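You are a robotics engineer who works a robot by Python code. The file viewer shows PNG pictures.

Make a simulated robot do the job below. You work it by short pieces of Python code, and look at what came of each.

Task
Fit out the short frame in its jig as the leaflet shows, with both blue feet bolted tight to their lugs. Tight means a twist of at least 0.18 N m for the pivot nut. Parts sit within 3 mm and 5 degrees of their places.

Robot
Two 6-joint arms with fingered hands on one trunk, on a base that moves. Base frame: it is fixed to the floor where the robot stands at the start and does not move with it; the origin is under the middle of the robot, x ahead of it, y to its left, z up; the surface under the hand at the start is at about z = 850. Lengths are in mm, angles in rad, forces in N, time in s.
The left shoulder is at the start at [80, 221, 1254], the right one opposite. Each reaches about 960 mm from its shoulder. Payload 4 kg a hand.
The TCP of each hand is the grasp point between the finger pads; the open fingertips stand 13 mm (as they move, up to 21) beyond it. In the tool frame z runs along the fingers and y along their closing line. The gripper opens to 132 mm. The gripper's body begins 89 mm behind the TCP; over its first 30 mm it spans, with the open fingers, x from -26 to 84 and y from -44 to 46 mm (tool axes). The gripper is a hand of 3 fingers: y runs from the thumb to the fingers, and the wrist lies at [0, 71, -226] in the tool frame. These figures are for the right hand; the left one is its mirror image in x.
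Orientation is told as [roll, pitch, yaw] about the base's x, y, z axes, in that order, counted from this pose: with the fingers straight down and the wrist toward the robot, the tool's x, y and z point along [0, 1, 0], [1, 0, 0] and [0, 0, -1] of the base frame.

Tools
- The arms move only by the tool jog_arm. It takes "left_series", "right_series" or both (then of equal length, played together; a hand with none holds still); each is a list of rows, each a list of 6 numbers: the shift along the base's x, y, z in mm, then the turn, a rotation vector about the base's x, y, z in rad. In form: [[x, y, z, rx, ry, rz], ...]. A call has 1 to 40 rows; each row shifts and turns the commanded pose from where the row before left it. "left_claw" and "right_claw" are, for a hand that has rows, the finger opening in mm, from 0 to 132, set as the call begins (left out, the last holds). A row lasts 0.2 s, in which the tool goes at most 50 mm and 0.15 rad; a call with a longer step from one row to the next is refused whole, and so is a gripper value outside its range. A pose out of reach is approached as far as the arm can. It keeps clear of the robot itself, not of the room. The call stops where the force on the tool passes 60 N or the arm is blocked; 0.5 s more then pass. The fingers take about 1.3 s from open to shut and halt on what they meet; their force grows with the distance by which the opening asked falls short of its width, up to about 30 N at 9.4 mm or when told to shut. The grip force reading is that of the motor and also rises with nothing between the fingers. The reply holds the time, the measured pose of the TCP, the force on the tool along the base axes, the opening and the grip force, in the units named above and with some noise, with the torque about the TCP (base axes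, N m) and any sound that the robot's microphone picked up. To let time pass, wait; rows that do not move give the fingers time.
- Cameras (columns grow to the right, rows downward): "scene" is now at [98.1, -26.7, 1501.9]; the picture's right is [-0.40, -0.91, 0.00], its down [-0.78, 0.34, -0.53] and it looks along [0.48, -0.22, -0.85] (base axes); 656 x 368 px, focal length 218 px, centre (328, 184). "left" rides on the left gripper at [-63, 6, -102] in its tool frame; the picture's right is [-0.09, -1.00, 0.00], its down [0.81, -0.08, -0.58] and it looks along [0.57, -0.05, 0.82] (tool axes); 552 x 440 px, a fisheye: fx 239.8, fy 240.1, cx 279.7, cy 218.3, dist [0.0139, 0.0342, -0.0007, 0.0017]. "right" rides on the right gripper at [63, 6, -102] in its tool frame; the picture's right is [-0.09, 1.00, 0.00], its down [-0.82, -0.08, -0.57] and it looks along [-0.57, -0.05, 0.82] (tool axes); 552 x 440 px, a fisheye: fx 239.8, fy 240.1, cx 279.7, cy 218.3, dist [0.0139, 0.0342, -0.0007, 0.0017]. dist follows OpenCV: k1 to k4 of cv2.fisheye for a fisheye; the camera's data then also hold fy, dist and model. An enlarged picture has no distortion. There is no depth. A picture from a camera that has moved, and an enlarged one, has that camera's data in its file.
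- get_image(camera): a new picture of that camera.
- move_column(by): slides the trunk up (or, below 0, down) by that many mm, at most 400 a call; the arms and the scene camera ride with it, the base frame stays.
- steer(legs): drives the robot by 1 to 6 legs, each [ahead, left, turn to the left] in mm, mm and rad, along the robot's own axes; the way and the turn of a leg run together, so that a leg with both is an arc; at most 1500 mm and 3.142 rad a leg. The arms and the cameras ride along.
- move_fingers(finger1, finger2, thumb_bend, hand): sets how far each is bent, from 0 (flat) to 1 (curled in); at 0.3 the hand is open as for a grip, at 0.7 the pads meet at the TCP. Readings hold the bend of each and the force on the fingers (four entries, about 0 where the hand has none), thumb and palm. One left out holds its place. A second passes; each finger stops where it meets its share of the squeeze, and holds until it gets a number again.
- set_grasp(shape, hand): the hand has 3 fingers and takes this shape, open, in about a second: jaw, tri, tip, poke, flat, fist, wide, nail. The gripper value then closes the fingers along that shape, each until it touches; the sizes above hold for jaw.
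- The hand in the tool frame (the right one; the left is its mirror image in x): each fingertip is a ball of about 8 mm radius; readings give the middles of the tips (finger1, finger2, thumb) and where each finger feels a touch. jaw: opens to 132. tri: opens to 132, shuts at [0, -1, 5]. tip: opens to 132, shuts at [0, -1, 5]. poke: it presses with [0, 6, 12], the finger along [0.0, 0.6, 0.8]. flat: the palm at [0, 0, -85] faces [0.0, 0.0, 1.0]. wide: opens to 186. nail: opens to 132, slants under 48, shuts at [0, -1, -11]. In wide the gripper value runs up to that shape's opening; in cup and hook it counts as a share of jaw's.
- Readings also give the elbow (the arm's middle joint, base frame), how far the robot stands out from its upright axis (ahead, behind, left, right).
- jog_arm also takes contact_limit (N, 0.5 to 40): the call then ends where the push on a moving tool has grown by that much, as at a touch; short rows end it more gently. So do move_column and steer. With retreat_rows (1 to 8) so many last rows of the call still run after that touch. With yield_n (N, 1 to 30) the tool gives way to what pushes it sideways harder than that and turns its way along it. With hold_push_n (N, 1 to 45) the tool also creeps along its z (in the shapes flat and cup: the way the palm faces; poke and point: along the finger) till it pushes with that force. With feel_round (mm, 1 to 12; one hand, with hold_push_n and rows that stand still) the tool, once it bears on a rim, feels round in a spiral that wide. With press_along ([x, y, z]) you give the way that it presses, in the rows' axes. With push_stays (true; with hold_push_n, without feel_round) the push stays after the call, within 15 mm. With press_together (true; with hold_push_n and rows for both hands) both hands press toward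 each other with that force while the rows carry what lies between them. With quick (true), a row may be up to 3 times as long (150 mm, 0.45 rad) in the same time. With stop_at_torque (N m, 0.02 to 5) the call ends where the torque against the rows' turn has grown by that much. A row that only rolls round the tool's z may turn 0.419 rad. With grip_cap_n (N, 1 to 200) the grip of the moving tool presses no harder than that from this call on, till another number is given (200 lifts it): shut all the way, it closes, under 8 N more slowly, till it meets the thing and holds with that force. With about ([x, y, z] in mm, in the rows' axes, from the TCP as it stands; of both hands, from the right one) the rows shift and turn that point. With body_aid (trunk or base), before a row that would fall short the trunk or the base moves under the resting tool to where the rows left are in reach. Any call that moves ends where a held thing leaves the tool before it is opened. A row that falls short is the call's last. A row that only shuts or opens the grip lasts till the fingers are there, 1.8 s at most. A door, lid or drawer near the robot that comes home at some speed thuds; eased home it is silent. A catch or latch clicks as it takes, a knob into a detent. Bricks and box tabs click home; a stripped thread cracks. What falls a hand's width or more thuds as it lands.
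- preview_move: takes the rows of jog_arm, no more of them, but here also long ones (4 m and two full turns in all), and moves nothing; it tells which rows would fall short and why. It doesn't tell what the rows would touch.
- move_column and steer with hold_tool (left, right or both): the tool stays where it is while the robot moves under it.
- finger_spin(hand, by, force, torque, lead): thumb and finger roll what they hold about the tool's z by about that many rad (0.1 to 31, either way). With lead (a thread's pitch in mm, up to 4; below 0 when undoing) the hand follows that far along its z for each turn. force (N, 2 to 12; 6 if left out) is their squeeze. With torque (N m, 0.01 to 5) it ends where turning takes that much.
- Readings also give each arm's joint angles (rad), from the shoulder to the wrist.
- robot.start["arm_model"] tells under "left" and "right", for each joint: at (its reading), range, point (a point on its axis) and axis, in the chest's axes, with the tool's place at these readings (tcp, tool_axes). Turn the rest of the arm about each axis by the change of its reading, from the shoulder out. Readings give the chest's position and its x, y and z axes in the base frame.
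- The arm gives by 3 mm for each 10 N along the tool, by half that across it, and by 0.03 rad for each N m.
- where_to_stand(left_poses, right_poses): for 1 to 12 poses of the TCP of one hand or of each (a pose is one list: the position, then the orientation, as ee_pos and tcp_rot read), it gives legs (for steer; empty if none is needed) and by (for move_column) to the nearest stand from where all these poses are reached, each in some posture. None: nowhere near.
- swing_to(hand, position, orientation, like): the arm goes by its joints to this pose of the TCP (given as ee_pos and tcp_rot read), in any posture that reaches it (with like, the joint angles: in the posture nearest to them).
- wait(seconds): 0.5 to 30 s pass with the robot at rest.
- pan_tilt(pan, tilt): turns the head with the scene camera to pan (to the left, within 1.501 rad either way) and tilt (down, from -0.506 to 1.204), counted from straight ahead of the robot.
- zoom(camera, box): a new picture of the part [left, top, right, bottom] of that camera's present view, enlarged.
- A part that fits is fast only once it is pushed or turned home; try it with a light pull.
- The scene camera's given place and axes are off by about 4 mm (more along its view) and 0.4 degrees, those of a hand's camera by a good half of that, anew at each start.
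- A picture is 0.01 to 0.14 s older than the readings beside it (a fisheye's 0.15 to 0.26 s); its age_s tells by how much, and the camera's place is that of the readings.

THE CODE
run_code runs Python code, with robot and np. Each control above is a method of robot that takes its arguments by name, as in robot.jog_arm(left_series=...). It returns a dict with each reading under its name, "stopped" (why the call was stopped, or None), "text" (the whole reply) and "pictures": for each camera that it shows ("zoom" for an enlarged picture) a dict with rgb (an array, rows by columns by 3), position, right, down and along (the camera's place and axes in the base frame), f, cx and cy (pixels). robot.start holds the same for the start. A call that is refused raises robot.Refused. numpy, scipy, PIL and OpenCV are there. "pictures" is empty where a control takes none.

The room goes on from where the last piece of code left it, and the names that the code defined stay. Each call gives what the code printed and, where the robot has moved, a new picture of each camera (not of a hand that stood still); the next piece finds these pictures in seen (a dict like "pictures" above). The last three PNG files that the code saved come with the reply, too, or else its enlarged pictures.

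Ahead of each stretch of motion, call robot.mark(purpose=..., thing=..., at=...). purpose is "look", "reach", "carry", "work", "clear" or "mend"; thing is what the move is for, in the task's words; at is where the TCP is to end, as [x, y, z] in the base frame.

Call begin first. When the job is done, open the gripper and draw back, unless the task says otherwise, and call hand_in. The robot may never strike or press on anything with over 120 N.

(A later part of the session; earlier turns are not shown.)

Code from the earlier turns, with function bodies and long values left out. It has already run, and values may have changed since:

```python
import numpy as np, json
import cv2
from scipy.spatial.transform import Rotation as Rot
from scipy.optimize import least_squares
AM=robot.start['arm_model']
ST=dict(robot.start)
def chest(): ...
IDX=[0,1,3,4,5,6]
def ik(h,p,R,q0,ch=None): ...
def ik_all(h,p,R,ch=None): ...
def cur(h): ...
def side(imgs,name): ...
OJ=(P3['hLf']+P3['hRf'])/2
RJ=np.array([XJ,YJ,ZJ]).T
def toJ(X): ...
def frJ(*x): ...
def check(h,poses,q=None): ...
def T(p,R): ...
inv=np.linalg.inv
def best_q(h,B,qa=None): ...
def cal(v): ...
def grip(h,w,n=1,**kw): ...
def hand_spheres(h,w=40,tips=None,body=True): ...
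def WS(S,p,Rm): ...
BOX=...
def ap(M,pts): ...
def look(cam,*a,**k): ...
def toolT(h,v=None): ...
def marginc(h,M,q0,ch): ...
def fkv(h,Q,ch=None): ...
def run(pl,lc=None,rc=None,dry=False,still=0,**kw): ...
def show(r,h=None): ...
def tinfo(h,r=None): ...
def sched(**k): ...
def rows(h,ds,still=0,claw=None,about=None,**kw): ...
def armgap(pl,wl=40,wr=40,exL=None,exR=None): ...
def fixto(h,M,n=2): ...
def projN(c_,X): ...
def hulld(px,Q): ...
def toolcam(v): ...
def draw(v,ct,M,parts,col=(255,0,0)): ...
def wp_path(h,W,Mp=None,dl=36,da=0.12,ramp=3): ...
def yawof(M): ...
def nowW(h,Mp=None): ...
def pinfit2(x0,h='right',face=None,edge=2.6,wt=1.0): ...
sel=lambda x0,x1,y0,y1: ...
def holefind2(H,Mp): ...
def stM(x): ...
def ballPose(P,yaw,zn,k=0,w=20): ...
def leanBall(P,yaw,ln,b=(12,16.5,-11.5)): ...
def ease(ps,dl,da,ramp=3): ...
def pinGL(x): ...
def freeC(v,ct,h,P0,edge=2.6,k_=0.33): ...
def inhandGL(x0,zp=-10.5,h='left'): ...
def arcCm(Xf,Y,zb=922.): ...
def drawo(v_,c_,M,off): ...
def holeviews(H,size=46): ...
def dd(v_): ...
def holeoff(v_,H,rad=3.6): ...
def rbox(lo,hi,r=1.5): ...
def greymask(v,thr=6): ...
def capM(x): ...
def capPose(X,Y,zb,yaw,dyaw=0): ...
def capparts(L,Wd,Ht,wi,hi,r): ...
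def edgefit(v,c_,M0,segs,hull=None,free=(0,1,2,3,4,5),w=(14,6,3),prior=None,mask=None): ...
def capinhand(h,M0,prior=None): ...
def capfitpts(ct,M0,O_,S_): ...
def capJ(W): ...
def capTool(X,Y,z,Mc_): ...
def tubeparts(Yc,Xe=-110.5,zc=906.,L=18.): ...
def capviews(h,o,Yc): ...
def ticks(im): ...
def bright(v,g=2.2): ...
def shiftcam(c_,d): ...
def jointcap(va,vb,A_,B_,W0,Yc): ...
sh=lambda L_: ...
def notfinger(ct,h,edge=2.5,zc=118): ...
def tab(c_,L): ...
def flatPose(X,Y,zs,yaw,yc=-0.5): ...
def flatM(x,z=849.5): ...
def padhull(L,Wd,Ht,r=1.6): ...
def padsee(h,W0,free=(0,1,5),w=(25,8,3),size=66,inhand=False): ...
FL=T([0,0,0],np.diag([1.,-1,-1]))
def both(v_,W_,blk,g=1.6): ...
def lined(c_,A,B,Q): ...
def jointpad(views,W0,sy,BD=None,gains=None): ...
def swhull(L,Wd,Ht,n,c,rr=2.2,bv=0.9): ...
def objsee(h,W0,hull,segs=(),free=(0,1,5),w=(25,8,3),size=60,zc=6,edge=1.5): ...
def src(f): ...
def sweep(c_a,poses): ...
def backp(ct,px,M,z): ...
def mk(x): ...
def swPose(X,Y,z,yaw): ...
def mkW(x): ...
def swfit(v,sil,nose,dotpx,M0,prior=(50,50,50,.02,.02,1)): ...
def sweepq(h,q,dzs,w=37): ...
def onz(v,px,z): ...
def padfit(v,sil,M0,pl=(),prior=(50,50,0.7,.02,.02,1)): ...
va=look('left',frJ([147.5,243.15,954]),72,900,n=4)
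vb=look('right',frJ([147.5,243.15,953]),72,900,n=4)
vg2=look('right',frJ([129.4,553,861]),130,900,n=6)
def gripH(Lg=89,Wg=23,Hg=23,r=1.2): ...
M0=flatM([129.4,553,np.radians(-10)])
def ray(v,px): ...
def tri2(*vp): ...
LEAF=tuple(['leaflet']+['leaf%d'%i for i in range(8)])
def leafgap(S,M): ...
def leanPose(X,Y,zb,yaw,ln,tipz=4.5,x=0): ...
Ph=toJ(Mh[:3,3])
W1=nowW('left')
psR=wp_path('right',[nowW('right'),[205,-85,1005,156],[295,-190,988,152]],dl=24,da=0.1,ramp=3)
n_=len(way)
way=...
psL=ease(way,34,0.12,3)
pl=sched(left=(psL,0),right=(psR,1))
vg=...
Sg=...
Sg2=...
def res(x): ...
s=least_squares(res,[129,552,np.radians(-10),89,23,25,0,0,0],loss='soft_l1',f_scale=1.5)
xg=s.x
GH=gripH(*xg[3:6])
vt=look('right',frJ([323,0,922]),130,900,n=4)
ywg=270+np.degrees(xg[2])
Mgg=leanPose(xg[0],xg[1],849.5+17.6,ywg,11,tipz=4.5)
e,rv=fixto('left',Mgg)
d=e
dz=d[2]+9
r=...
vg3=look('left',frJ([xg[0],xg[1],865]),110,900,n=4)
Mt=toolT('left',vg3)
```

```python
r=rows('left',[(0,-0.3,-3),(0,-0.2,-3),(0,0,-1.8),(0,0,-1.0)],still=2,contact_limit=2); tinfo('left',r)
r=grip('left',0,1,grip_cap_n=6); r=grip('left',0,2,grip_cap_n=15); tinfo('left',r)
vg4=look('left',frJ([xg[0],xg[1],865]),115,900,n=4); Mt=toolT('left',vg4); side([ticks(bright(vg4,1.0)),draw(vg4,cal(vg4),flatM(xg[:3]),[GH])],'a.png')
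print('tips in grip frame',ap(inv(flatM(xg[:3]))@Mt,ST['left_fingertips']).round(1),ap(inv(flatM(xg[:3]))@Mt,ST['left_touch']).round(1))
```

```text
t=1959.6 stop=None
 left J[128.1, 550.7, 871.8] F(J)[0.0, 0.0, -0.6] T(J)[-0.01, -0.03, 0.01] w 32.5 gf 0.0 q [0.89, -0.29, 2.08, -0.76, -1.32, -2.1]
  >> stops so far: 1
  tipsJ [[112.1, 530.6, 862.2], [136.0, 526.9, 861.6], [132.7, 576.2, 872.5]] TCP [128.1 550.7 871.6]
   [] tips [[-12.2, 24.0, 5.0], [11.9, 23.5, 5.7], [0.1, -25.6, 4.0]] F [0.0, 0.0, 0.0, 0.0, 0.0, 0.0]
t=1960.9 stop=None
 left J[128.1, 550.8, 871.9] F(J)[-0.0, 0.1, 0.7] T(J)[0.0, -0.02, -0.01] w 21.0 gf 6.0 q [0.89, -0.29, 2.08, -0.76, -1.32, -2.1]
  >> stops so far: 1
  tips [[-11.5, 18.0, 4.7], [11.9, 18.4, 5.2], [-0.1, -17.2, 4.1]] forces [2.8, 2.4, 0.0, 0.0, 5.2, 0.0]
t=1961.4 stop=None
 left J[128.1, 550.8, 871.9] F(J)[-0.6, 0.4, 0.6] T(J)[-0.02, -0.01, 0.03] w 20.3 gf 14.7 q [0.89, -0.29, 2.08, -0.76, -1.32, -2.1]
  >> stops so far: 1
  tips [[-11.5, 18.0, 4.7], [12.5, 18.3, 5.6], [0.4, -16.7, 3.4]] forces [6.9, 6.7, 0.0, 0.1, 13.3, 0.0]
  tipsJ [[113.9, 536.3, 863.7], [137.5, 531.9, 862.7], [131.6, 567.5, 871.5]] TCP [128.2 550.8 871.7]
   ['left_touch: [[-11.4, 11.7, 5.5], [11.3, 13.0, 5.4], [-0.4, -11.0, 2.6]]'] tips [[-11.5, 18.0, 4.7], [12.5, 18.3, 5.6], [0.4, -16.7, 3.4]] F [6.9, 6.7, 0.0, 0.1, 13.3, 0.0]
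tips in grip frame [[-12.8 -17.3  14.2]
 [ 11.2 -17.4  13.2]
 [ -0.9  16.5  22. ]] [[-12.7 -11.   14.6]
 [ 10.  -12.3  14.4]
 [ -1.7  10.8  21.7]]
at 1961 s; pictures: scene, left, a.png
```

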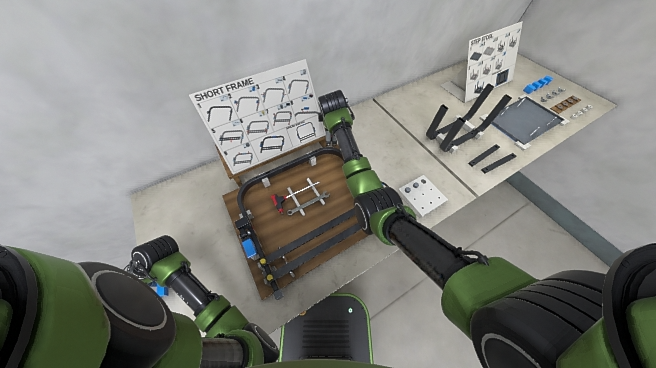

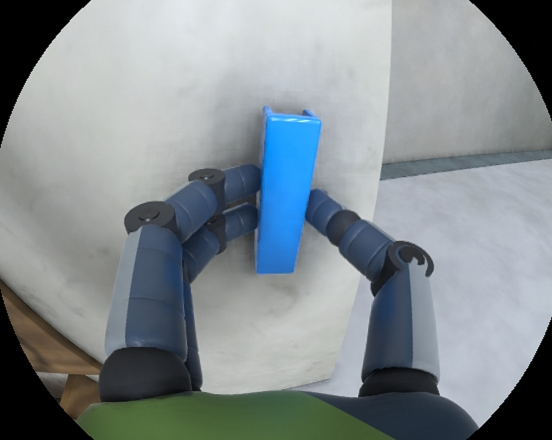

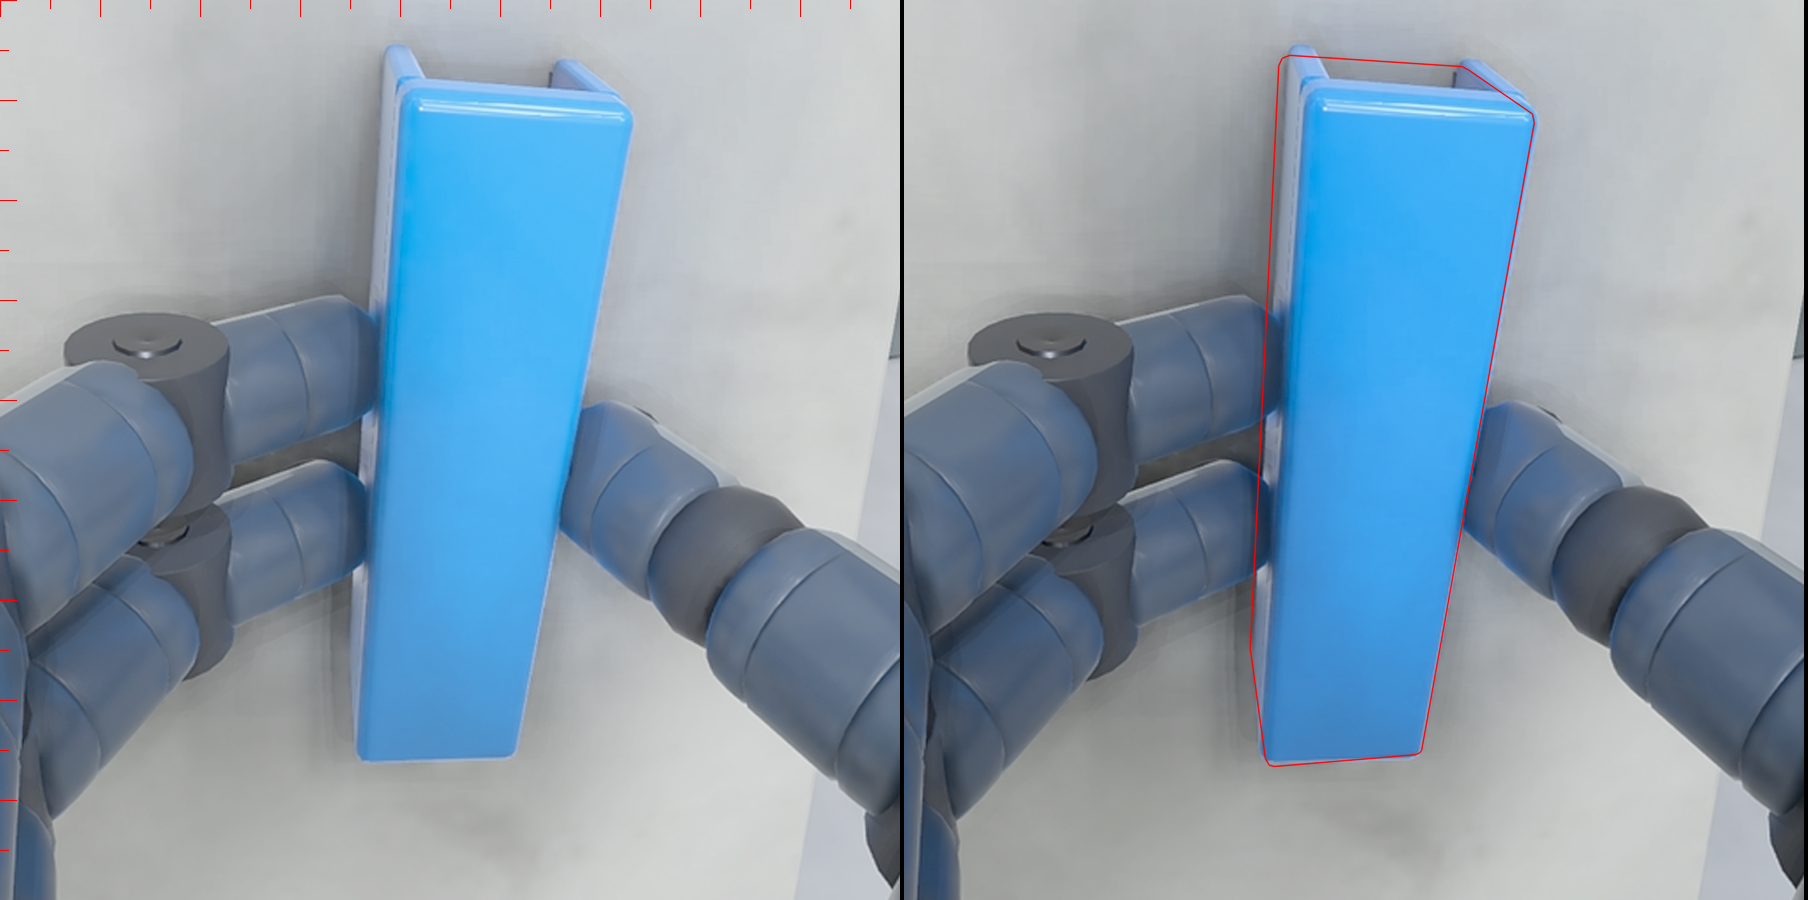

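```python
def gripfit(v,sil,M0,lines=(),prior=(50,50,50,1,1,1)):
    ct=toolcam(v)
    def mk_(x): return M0@T(x[:3],Rot.from_rotvec(x[3:6]).as_matrix())
    def res(x):
        M=mk_(x); return np.concatenate([hulld(projN(ct,ap(M,GH)),np.array(sil,float)),x/np.array(prior)]+[lined(ct,*ap(M,[A,B]),Q) for A,B,Q in lines])
    s=least_squares(res,np.zeros(6),loss='soft_l1',f_scale=1.5,x_scale=[1,1,1,.03,.03,.03]); M=mk_(s.x)
    print(' in tool',M[:3,3].round(2),np.degrees(Rot.from_matrix(M[:3,:3]@np.diag([1,-1,-1])).as_rotvec()).round(1),'rms',np.sqrt(np.mean(s.fun**2)).round(2)); return M,draw(v,ct,M,[GH])
Lg,Wg,Hg=xg[3:6]; Mgr0=inv(Mt)@flatM(xg[:3]); print(Mgr0[:3,3],np.degrees(Rot.from_matrix(Mgr0[:3,:3]@np.diag([1,-1,-1])).as_rotvec()).round(1))
Mgr,o=gripfit(vg4,[(392,44),(403,45),(570,60),(600,82),(625,104),(632,124),(605,270),(585,385),(550,565),(518,745),(510,757),(440,759),(365,762),(357,750),(351,660),(357,580),(373,270),(384,60)],Mgr0,
  lines=[([-Lg/2,-Wg/2,Hg-.8],[Lg/2,-Wg/2,Hg-.8],[(400,120),(360,740)])],prior=(2,2,0.7,1,0.02,1)); side([o],'a.png')
BOX.pop('bluegrip',None)
Mp=Mgr@FL; W0=nowW('left',Mp); print(W0)
psL=wp_path('left',[W0,[W0[0]+3,W0[1]-4,885,259],[190,440,975,238],[265,230,1000,205],[315,40,975,183],[322.5,0,950,180],[322.5,0,934,180]],Mp,dl=36,da=0.12,ramp=3)
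grS=np.array([np.r_[ap(Mgr,[[x,0,12]])[0],15] for x in(-36,-18,0,18,36)])
def clrJ(h,poses,w,extra=None,skip=(),top=4):
    S=hand_spheres(h,w); S=S if extra is None else np.vstack([S,extra]); best={}
    for i,(p,Rm) in enumerate(poses):
        W=WS(S,p,Rm); X=(W[:,:3]-OJ)@RJ
        for n,(lo,hi) in BOX.items():
            if n in skip or n in LEAF: continue
            d=np.linalg.norm(np.maximum(0,np.maximum(np.array(lo)-X,X-np.array(hi))),axis=1)-W[:,3]
            if n not in best or d.min()<best[n][0]: best[n]=(round(float(d.min()),1),i,int(d.argmin()))
    print(' clear',h,sorted(best.items(),key=lambda kv:kv[1][0])[:top],'leaflet',min(leafgap(S,T(*p_)) for p_ in poses))
pl=sched(left=(psL,0)); print(len(psL),min(armgap(dict(left=psL,right=[cur('right')]*len(psL))))); clrJ('left',psL[2:],20,grS); run(pl,dry=True)
```

```text
[ 1.31  3.67 21.89] [-10.9  -0.    0.1]
 in tool [ 0.2   2.59 21.28] [-7.4 -0.2  0.2] rms 1.06
[128.65 552.18 850.3  259.7 ]
23 44
 clear left [('topbar', (7.8, 20, 53)), ('table', (23.1, 0, 57)), ('board', (69.2, 20, 53)), ('tubeL', (72.4, 10, 57))] leaflet (17.2, 28)
 left: 22 rows, ik err 0.0000, margins [0.98 0.18 0.22 2.1  0.33 0.49], end q [-0.21  0.38  0.    1.57 -0.54 -1.32 -2.43], elbow zmin 1035
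every row is in reach
at 1961 s; pictures: scene, a.png
```

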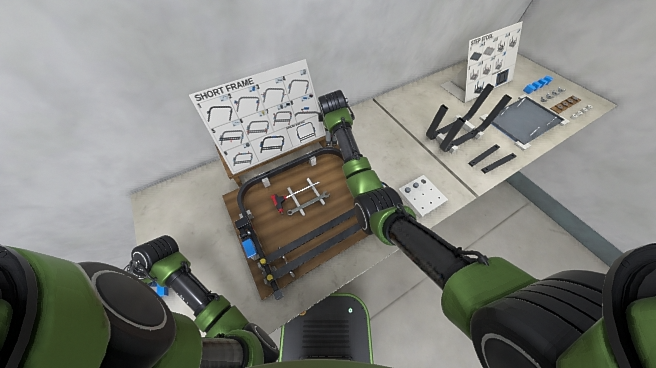

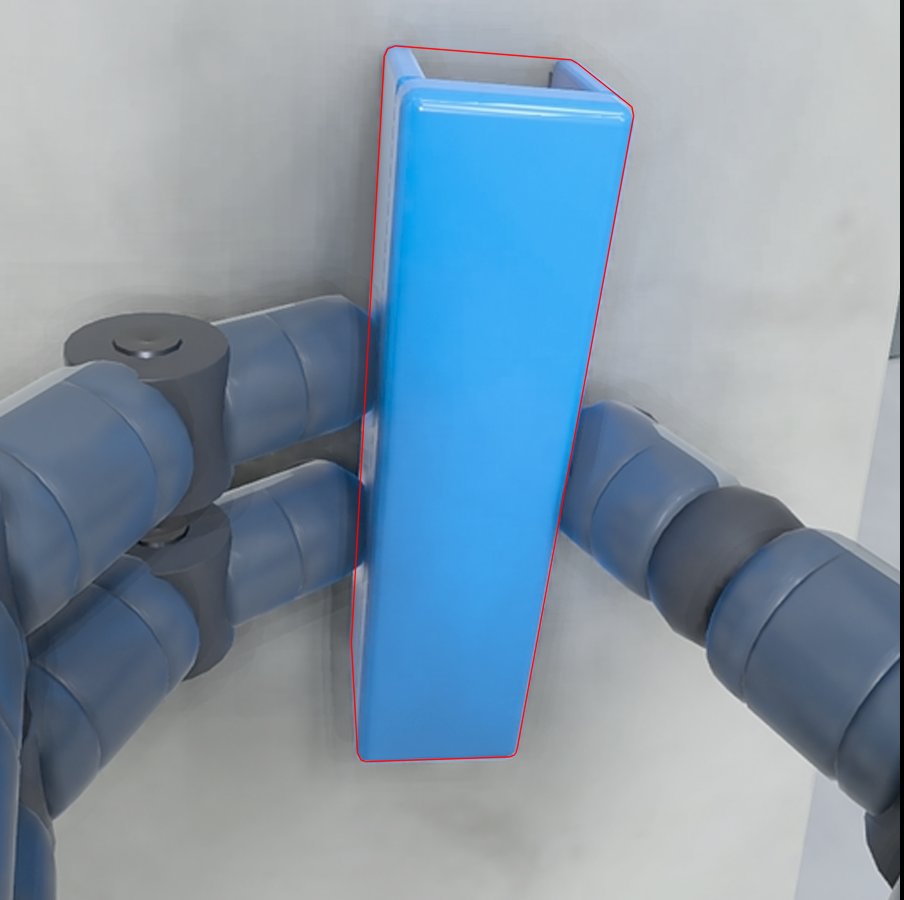

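```python
robot.mark(purpose="carry", thing="blue grip", at=psL[-1][0].round(1).tolist())
r=run(pl,still=3); tinfo('left',r)
va=look('left',frJ([322.5,8,945]),130,900,n=5); vb=look('right',frJ([325,0,938]),100,900,n=6); Mt=toolT('left',va); Wg_=Mt@Mgr
side([ticks(bright(va,1.1)),ticks(bright(vb,1.1))],'a.png'); print(toJ(Wg_[:3,3]))
```

```text
left: 22 rows, ik err 0.0000, margins [0.98 0.18 0.22 2.1  0.33 0.49], end q [-0.21  0.38  0.    1.57 -0.54 -1.32 -2.43], elbow zmin 1035
t=1963.6 stop=stopped in row 9 (left hand): the held thing left the tool; the commanded pose is now the measured one
 left J[193.5, 426.6, 998.9] F(J)[-1.2, 0.2, 0.5] T(J)[-0.06, -0.04, 0.01] w 1.2 gf 0.0 q [0.5, -0.13, 2.35, -0.71, -1.66, -2.41]
  >> heard: thud | stops so far: 1 | stopped in row 9 (left hand): the held thing left the tool; the commanded pose is now the measured one
  left J [193.5 426.6 998.9]  miss(J) [-128.8  426.3   43.3] rot miss [ 31. -22. 984.]
Traceback (most recent call last):
  File "code699", line 2, in <module>
    r=run(pl,still=3); tinfo('left',r)
  File "code69", line 21, in run
    if 'out of reach' in r['text'] or (r['stopped'] and 'contact_limit' not in kw): raise RuntimeError('move ended short')
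                                                                                    ^^^^^^^^^^^^^^^^^^^^^^^^^^^^^^^^^^^^^^
RuntimeError: move ended short
at 1964 s; pictures: scene, left
```

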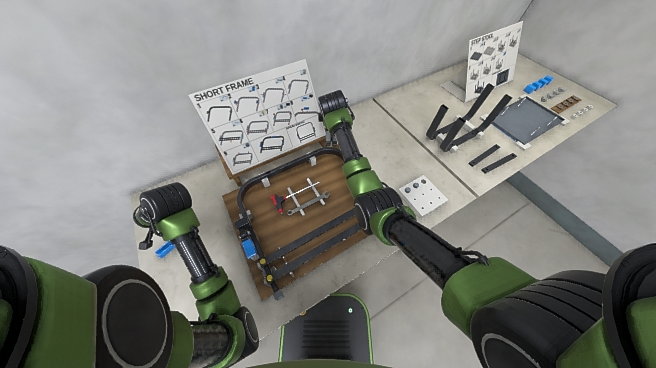

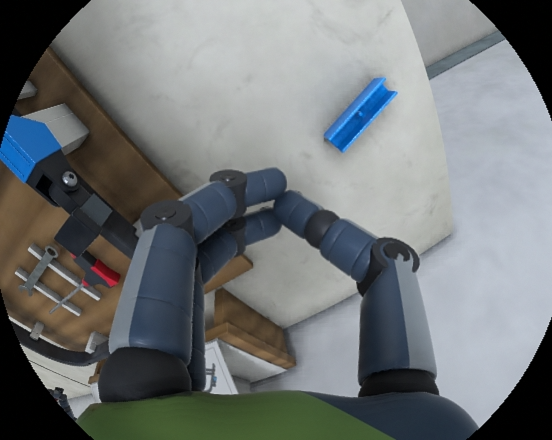

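```python
sL=seen['left']; 
vf=look('left',frJ([205,530,862]),140,900,n=5); print(toJ(cal(vf)['position']))
vf2=look('scene',frJ([205,530,862]),140,900,n=5)
side([ticks(bright(vf,1.0)),ticks(bright(vf2,1.0))],'a.png')
```

```text
[ 129.24  440.72 1097.97]
at 1964 s; pictures: a.png
```

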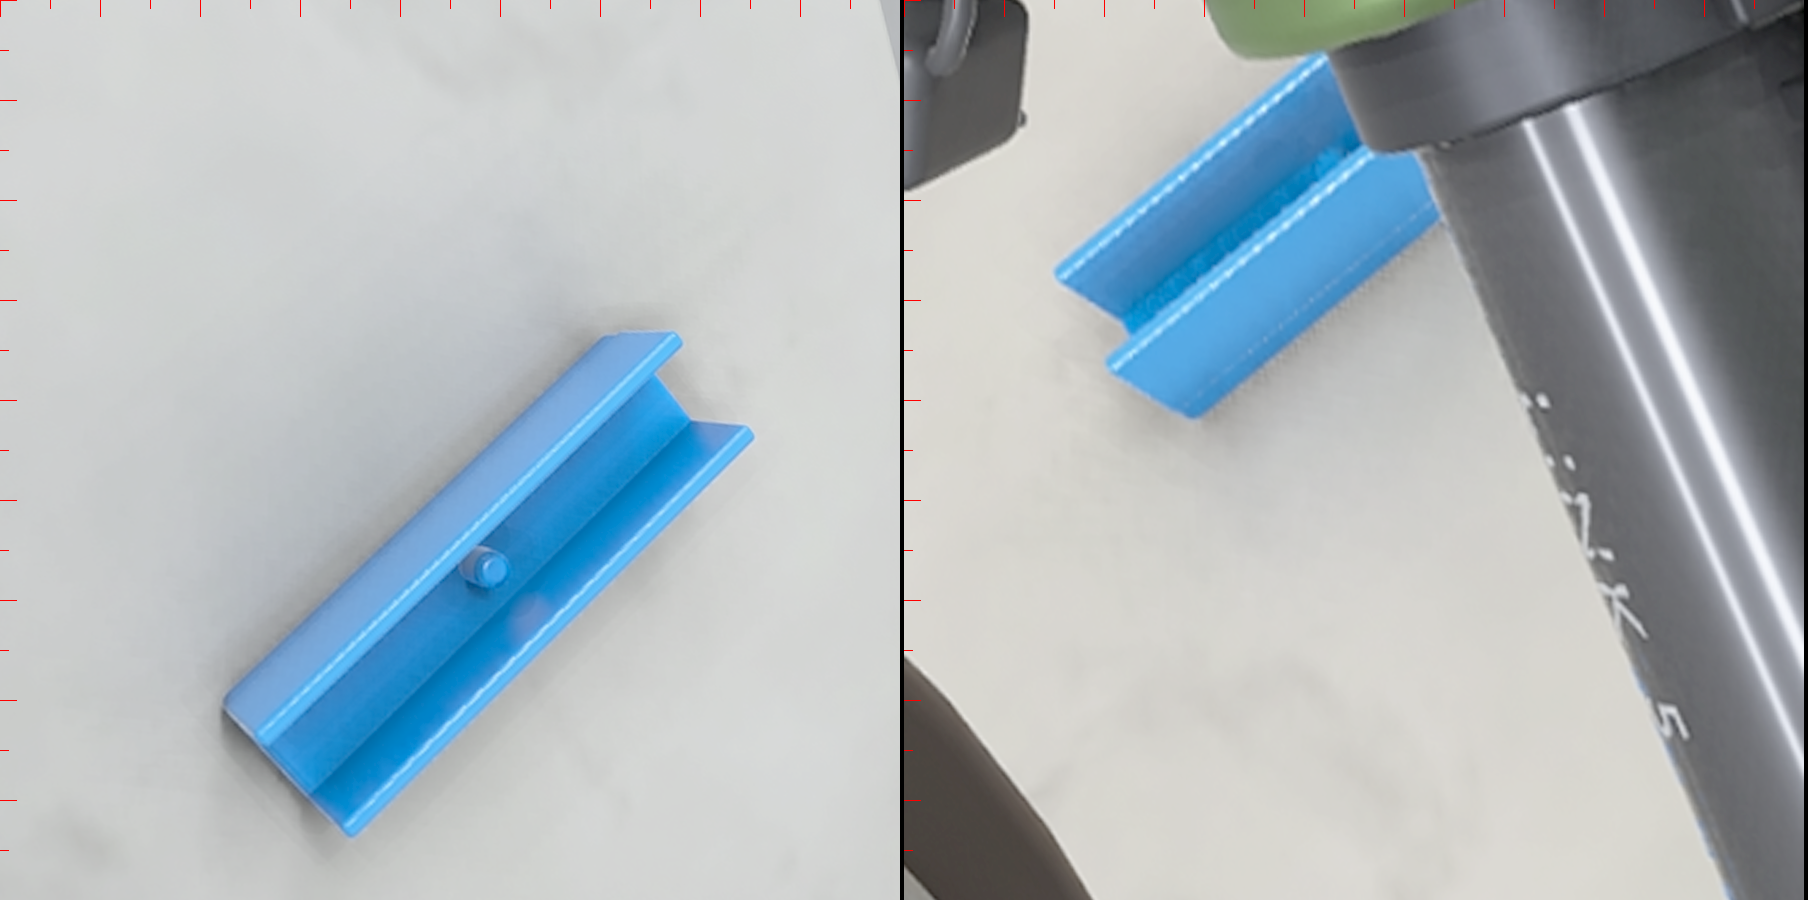

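```python
def upside(x): return flatM(x,849.5+Hg)@T([0,0,0],np.diag([1,-1,-1.]))
Sf=np.array([(606,337),(640,332),(675,332),(682,341),(752,432),(752,441),(550,640),(357,834),(346,835),(285,770),(224,708),(225,697),(420,512)],float)
def res(x): return hulld(projN(cal(vf),ap(upside(x),GH)),Sf)
s=least_squares(res,[215,545,np.radians(-80)],loss='soft_l1',f_scale=1.5); xu=s.x; print(xu[:2].round(1),np.degrees(xu[2]).round(1),np.sqrt(np.mean(s.fun**2)))
Wu=upside(xu); o=draw(vf,cal(vf),Wu,[GH])
for z in(20,12,10,8):
    p=projN(cal(vf),ap(Wu,[[0,0,z]]))[0]; print(z,p.round()); cv2.circle(o,(int(p[0]),int(p[1])),2,(255,255,0),-1)
vf3=look('left',Wu[:3,3]-[0,0,15],36,900,n=6); o3=ticks(bright(vf3,1.0))
for z in(20,15,10,5):
    p=projN(cal(vf3),ap(Wu,[[0,0,z]]))[0]; cv2.circle(o3,(int(p[0]),int(p[1])),3,(255,0,0),-1)
side([o,o3],'a.png')
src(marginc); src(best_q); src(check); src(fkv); print(AM['left']['range'],IDX)
```

```text
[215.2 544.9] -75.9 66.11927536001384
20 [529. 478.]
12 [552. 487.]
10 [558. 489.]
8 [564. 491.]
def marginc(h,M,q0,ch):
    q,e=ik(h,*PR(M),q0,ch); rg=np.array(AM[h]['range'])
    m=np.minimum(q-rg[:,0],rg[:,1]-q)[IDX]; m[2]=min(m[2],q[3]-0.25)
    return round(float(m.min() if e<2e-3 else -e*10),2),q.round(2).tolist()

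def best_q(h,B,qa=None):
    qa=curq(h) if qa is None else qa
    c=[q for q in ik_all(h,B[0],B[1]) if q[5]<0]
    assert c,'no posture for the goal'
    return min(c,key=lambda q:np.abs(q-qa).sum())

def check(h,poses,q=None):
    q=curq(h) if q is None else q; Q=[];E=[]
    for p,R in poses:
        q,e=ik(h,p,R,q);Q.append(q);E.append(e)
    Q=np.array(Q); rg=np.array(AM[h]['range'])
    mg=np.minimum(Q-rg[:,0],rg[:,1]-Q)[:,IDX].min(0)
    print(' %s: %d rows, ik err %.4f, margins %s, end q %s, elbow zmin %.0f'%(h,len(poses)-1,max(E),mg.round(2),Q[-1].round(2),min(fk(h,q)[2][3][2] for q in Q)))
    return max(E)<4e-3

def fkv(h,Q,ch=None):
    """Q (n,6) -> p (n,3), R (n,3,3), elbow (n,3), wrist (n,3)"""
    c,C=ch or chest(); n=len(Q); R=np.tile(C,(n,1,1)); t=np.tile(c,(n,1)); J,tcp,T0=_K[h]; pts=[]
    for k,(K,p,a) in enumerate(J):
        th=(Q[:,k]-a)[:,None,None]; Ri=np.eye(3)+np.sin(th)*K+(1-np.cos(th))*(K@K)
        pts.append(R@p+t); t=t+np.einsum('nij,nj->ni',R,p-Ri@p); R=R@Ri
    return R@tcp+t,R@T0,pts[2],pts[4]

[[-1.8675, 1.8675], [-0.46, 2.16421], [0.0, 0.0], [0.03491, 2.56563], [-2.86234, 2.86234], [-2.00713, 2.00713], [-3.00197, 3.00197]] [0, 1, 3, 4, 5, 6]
at 1964 s; pictures: a.png
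```

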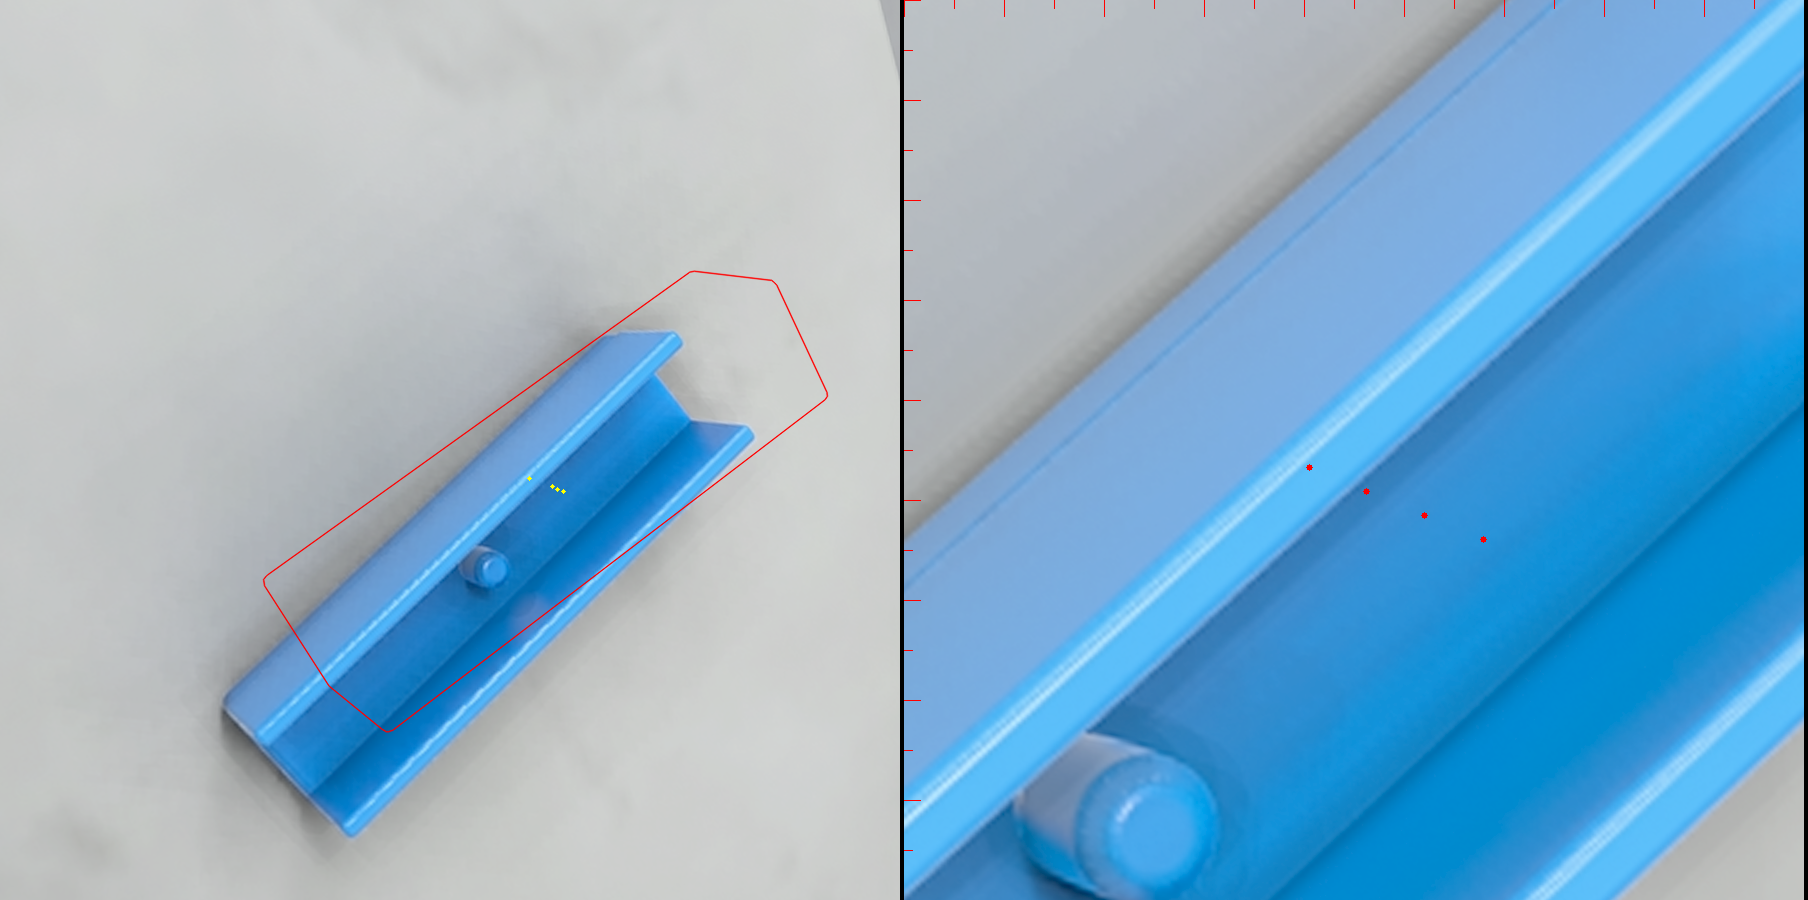

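```python
a_=onz(vf,(714,386),874.5); b_=onz(vf,(306,786),874.5); c_=(a_+b_)/2; print(a_,b_,np.linalg.norm(a_-b_))
s=least_squares(res,[c_[0],c_[1],np.arctan2(*(b_-a_)[[1,0]])],loss='soft_l1',f_scale=1.5,x_scale=[1,1,0.03]); xu=s.x; print(xu[:2].round(1),np.degrees(xu[2]).round(1),np.sqrt(np.mean(s.fun**2)))
Wu=upside(xu); o=draw(vf,cal(vf),Wu,[GH])
vf3=look('left',Wu[:3,3]-[0,0,15],36,900,n=6); o3=ticks(bright(vf3,1.0))
for z in(20,15,10,5):
    p=projN(cal(vf3),ap(Wu,[[0,0,z]]))[0]; cv2.circle(o3,(int(p[0]),int(p[1])),3,(255,0,0),-1)
side([o,o3],'a.png')
```

```text
[205.7 570.8 874.5] [239.  489.5 874.5] 87.85544946103226
[224.1 531.6] -69.6 4.821613666914158
at 1964 s; pictures: a.png
```

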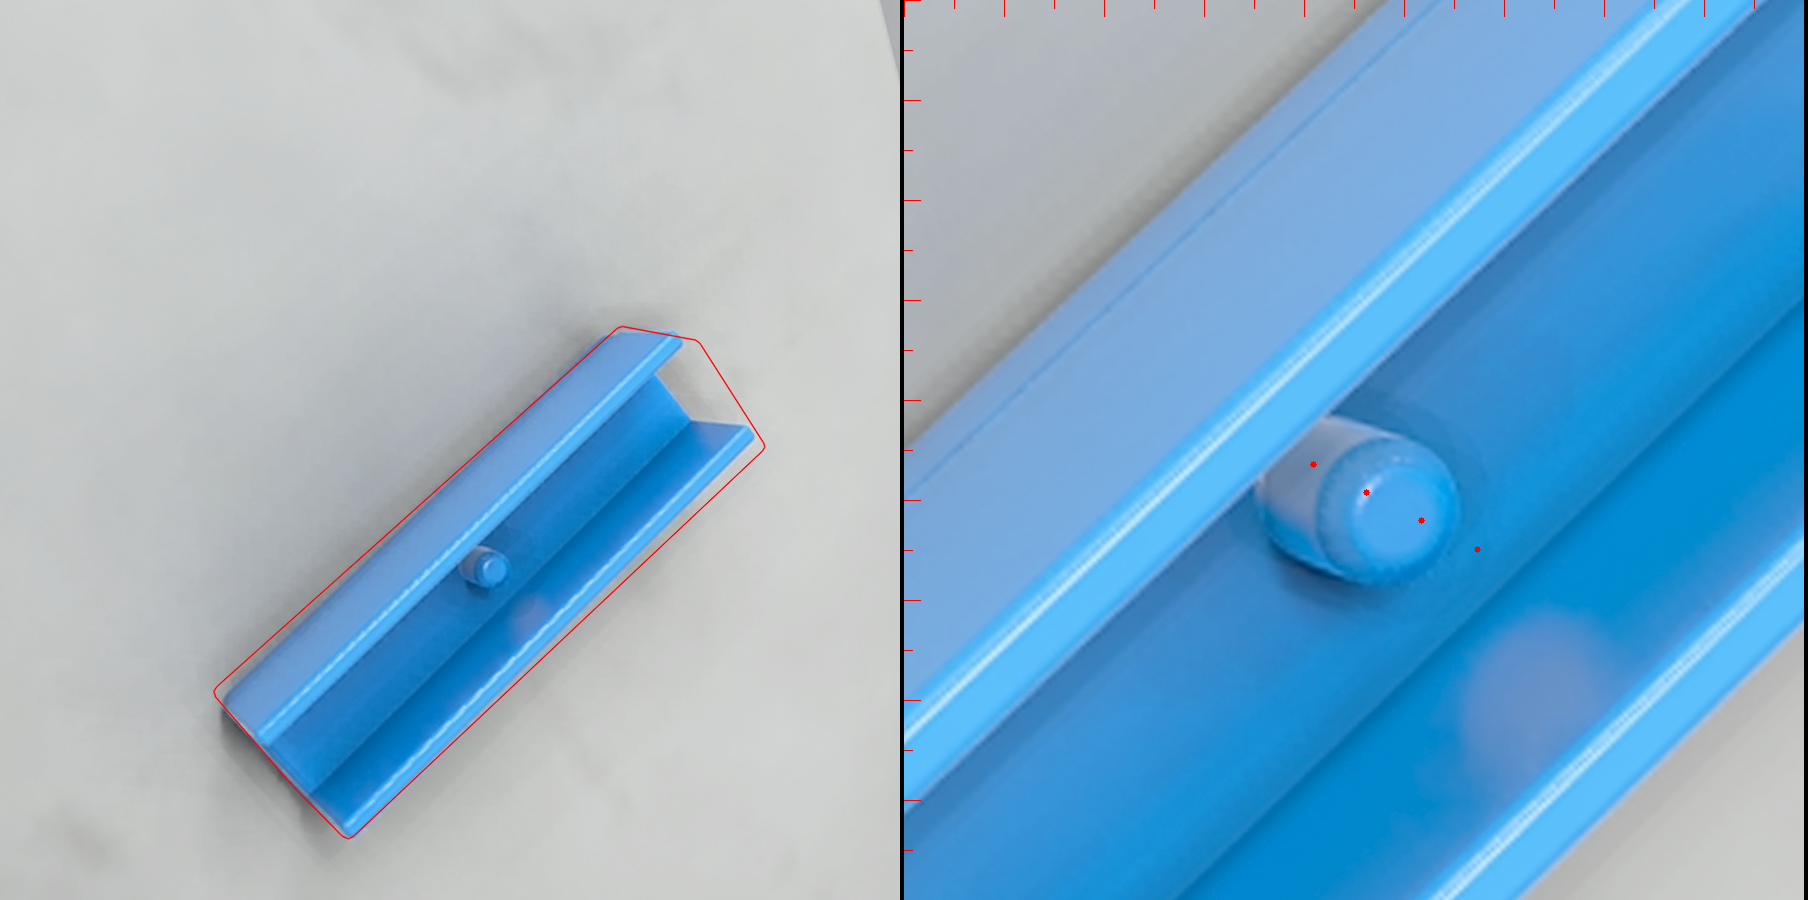

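```python
r=show(robot.wait(seconds=0.5)); vf=look('left',frJ([224,531,862]),120,900,n=5); side([draw(vf,cal(vf),Wu,[GH]),ticks(bright(vf,1.0))],'a.png')
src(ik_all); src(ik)
```

```text
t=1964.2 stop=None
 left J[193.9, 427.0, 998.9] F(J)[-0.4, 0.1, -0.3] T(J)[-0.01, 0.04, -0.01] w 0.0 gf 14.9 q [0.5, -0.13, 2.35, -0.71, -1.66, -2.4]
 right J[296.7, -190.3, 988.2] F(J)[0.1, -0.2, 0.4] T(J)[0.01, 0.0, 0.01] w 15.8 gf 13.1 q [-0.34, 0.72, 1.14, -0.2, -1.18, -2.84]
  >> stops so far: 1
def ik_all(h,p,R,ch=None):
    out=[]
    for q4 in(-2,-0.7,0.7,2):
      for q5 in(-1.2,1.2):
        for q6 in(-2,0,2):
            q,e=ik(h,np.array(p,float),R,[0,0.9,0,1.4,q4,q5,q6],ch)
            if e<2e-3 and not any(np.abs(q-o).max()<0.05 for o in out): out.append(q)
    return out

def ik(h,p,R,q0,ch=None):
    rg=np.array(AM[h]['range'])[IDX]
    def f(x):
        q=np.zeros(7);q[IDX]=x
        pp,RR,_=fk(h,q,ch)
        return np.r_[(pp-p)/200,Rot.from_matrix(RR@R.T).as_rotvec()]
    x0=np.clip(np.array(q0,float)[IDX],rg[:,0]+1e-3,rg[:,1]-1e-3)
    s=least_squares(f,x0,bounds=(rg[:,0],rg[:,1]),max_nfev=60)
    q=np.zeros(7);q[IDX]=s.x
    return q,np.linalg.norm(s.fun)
at 1964 s; pictures: scene, a.png
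```

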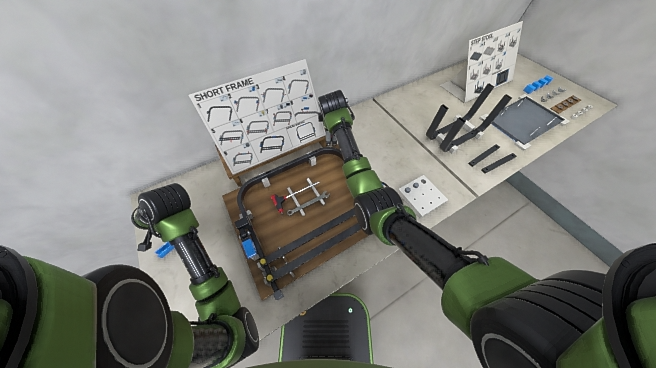

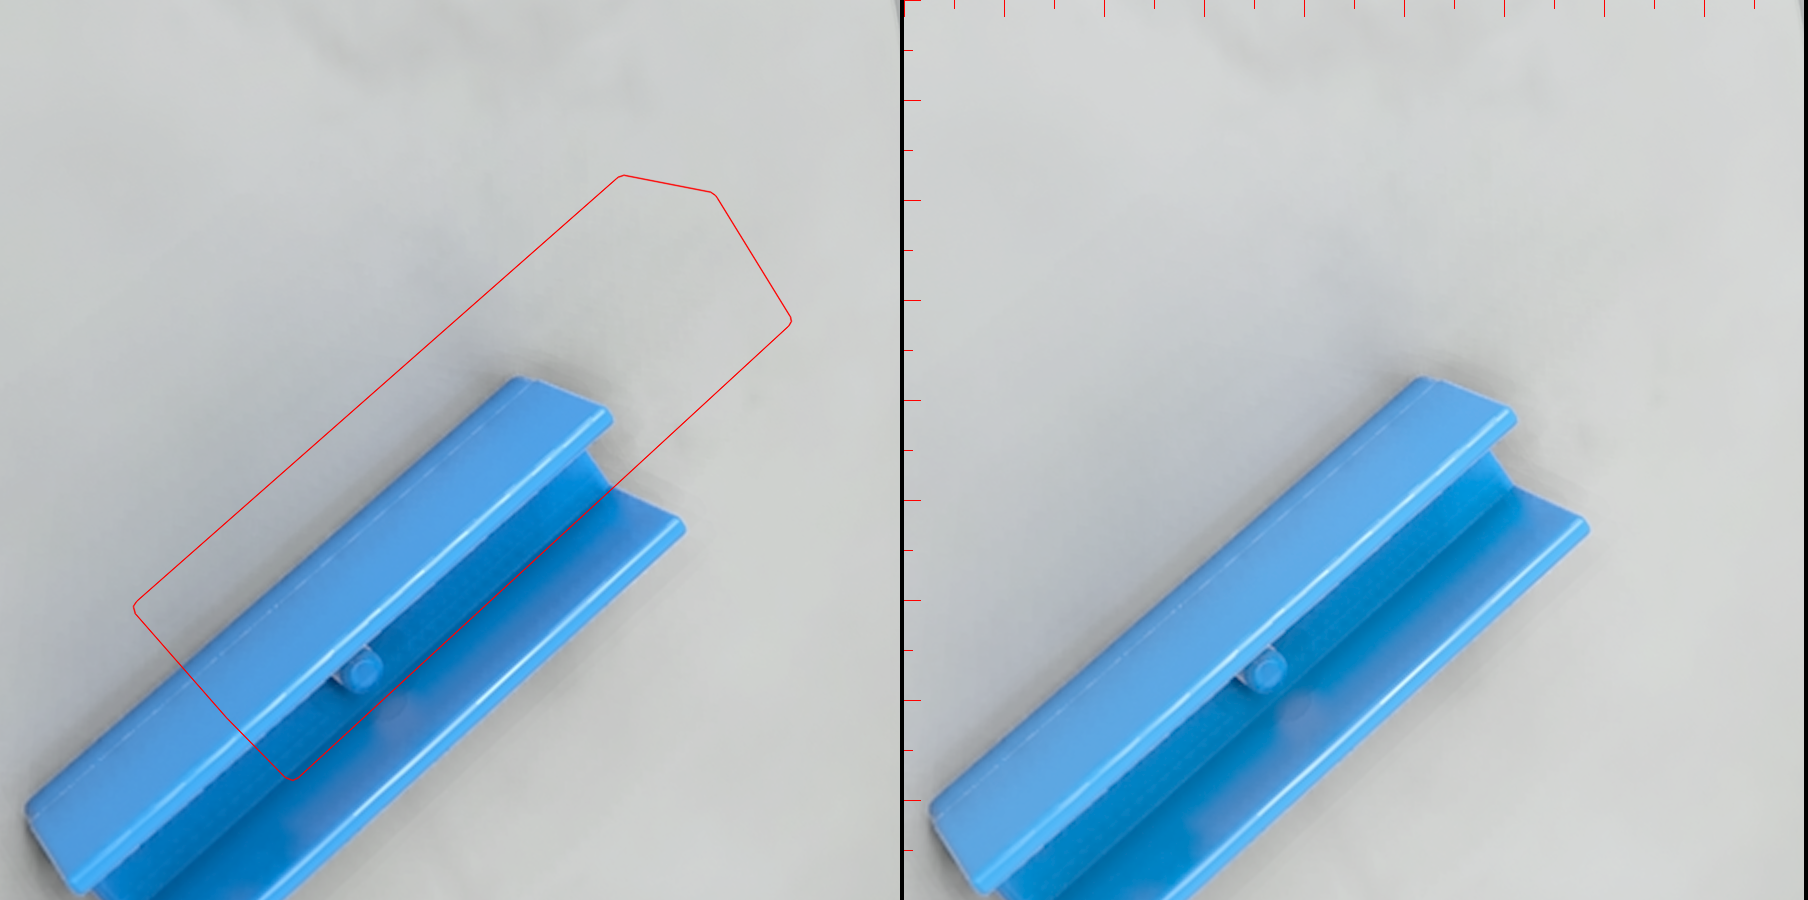

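```python
a_=onz(vf,(648,470),874.5); print(a_)
vf=look('left',frJ([248,515,862]),120,900,n=5); vf2=look('scene',frJ([248,515,862]),140,900,n=5); side([ticks(bright(vf,1.0)),ticks(bright(vf2,1.0))],'a.png')
```

```text
[230.1 551.4 874.5]
at 1964 s; pictures: a.png
```

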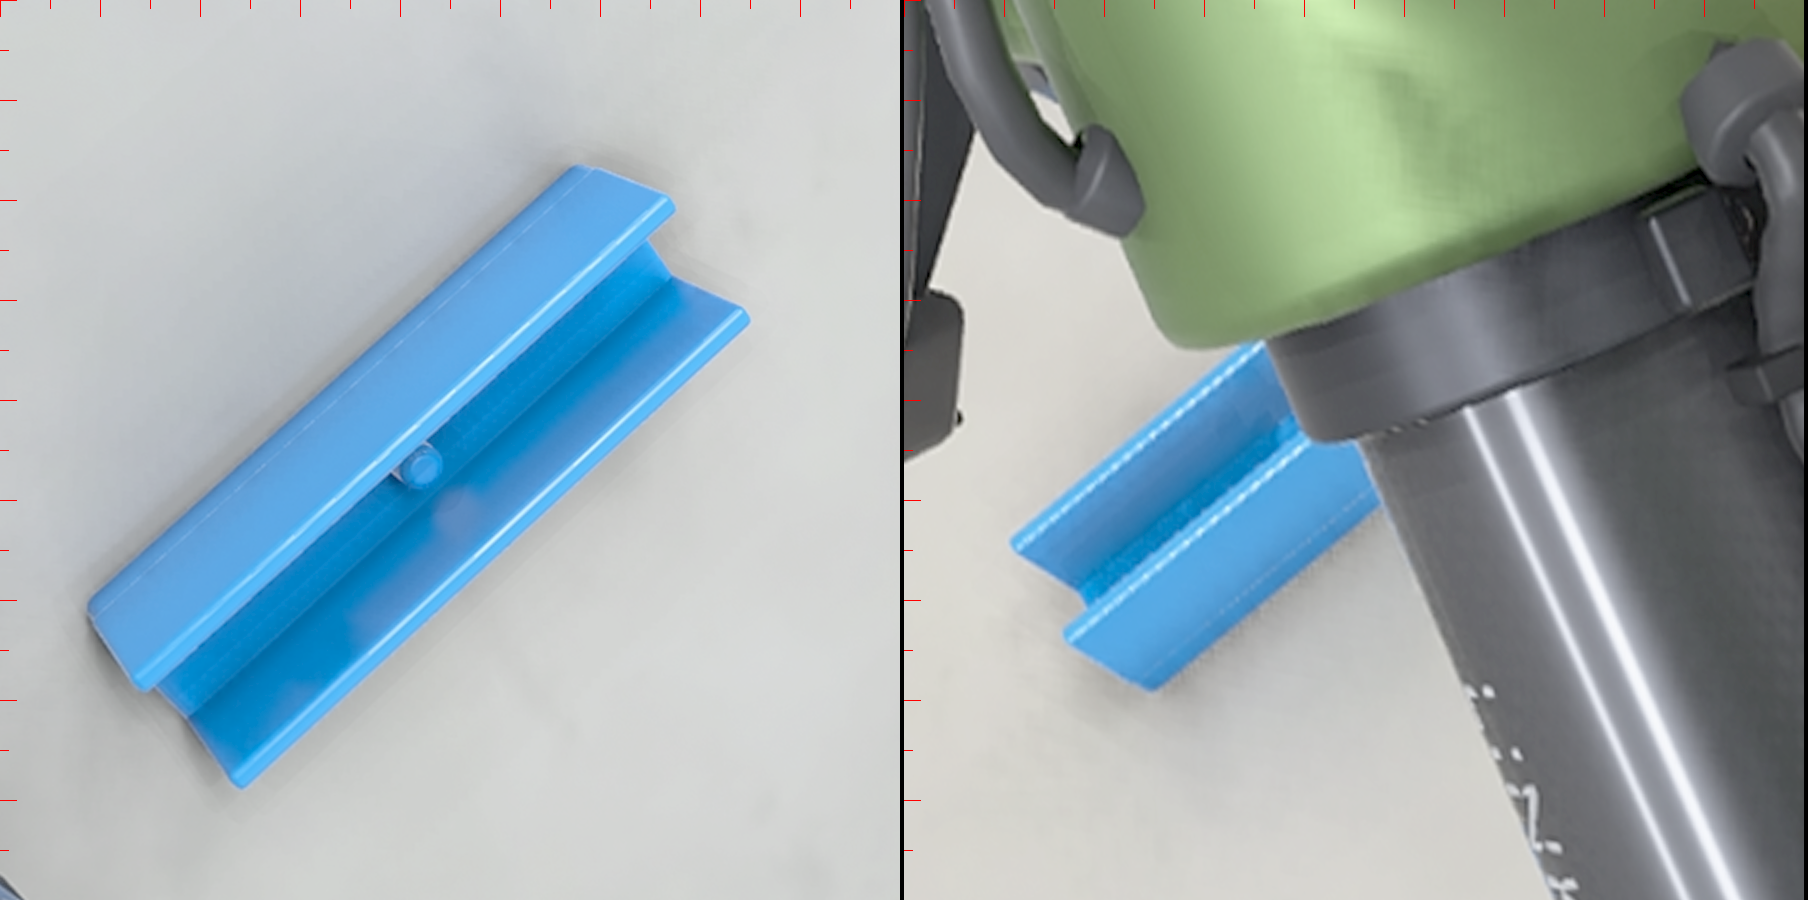

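```python
Sf=np.array([(575,166),(597,168),(665,195),(676,208),(749,317),(747,325),(500,552),(245,787),(236,785),(188,718),(92,622),(88,606),(330,385)],float)
def res(x): return hulld(projN(cal(vf),ap(flatM(x,849.5+x[5])@T([0,0,0],np.diag([1,-1,-1.])),gripH(*x[3:6]))),Sf)
s=least_squares(res,[246,511,np.radians(-72),90,23,25],loss='soft_l1',f_scale=1.5,x_scale=[1,1,0.03,1,1,1]); xu=s.x; print(xu.round(1),np.degrees(xu[2]).round(1),np.sqrt(np.mean(s.fun**2)))
Wu=upside(xu); side([draw(vf,cal(vf),Wu,[GH])],'a.png')
ch=chest(); rgL=np.array(AM['left']['range'])
def mg(h,q):
    rg=np.array(AM[h]['range']); m=np.minimum(q-rg[:,0],rg[:,1]-q)[IDX]; m[2]=min(m[2],q[3]-0.25); return float(m.min())
def posts(h,M,c_=None,n=3):
    c=sorted([(round(mg(h,q),2),q.round(2).tolist()) for q in ik_all(h,M[:3,3],M[:3,:3],c_)],key=lambda t:-t[0]); return c[:n]
def graspIn(x0,z0,side_,al,sy):
    """tool pose in the part's frame; side_=+1: hand on the closed side; al: the wrist leans toward part +x; sy: tool y = sy*part y"""
    back=np.array([np.sin(np.radians(al)),0,side_*np.cos(np.radians(al))]); z=-back; y=np.array([0,sy,0.]); Rm=np.c_[np.cross(y,z),y,z]
    return T(np.array([x0,0,z0])-Rm@[0,0.3,4.5],Rm)
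for sy in(1,-1):
    for al in(-20,0,20):
        M=Wu@graspIn(20*np.sign(al),10,-1,al,sy); print(sy,al,round(yawof(M)),'cam z',ap(M,[[-64,6,-108]])[0][2].round(),posts('left',M))
```

```text
[245.3 509.2  -1.2  90.4  23.2  24.8] -70.3 3.569782096052672
1 -20 200 cam z 948.0 [(0.23, [1.2, -0.01, 0.0, 1.82, -2.64, 1.23, -0.23]), (0.09, [1.2, -0.01, 0.0, 1.82, 0.51, -1.23, 2.91])]
1 0 200 cam z 977.0 []
1 20 200 cam z 992.0 [(0.16, [0.66, -0.04, 0.0, 1.85, 2.7, 1.18, 0.12])]
-1 -20 20 cam z 992.0 []
-1 0 20 cam z 977.0 []
-1 20 20 cam z 948.0 []
at 1964 s; pictures: a.png
```

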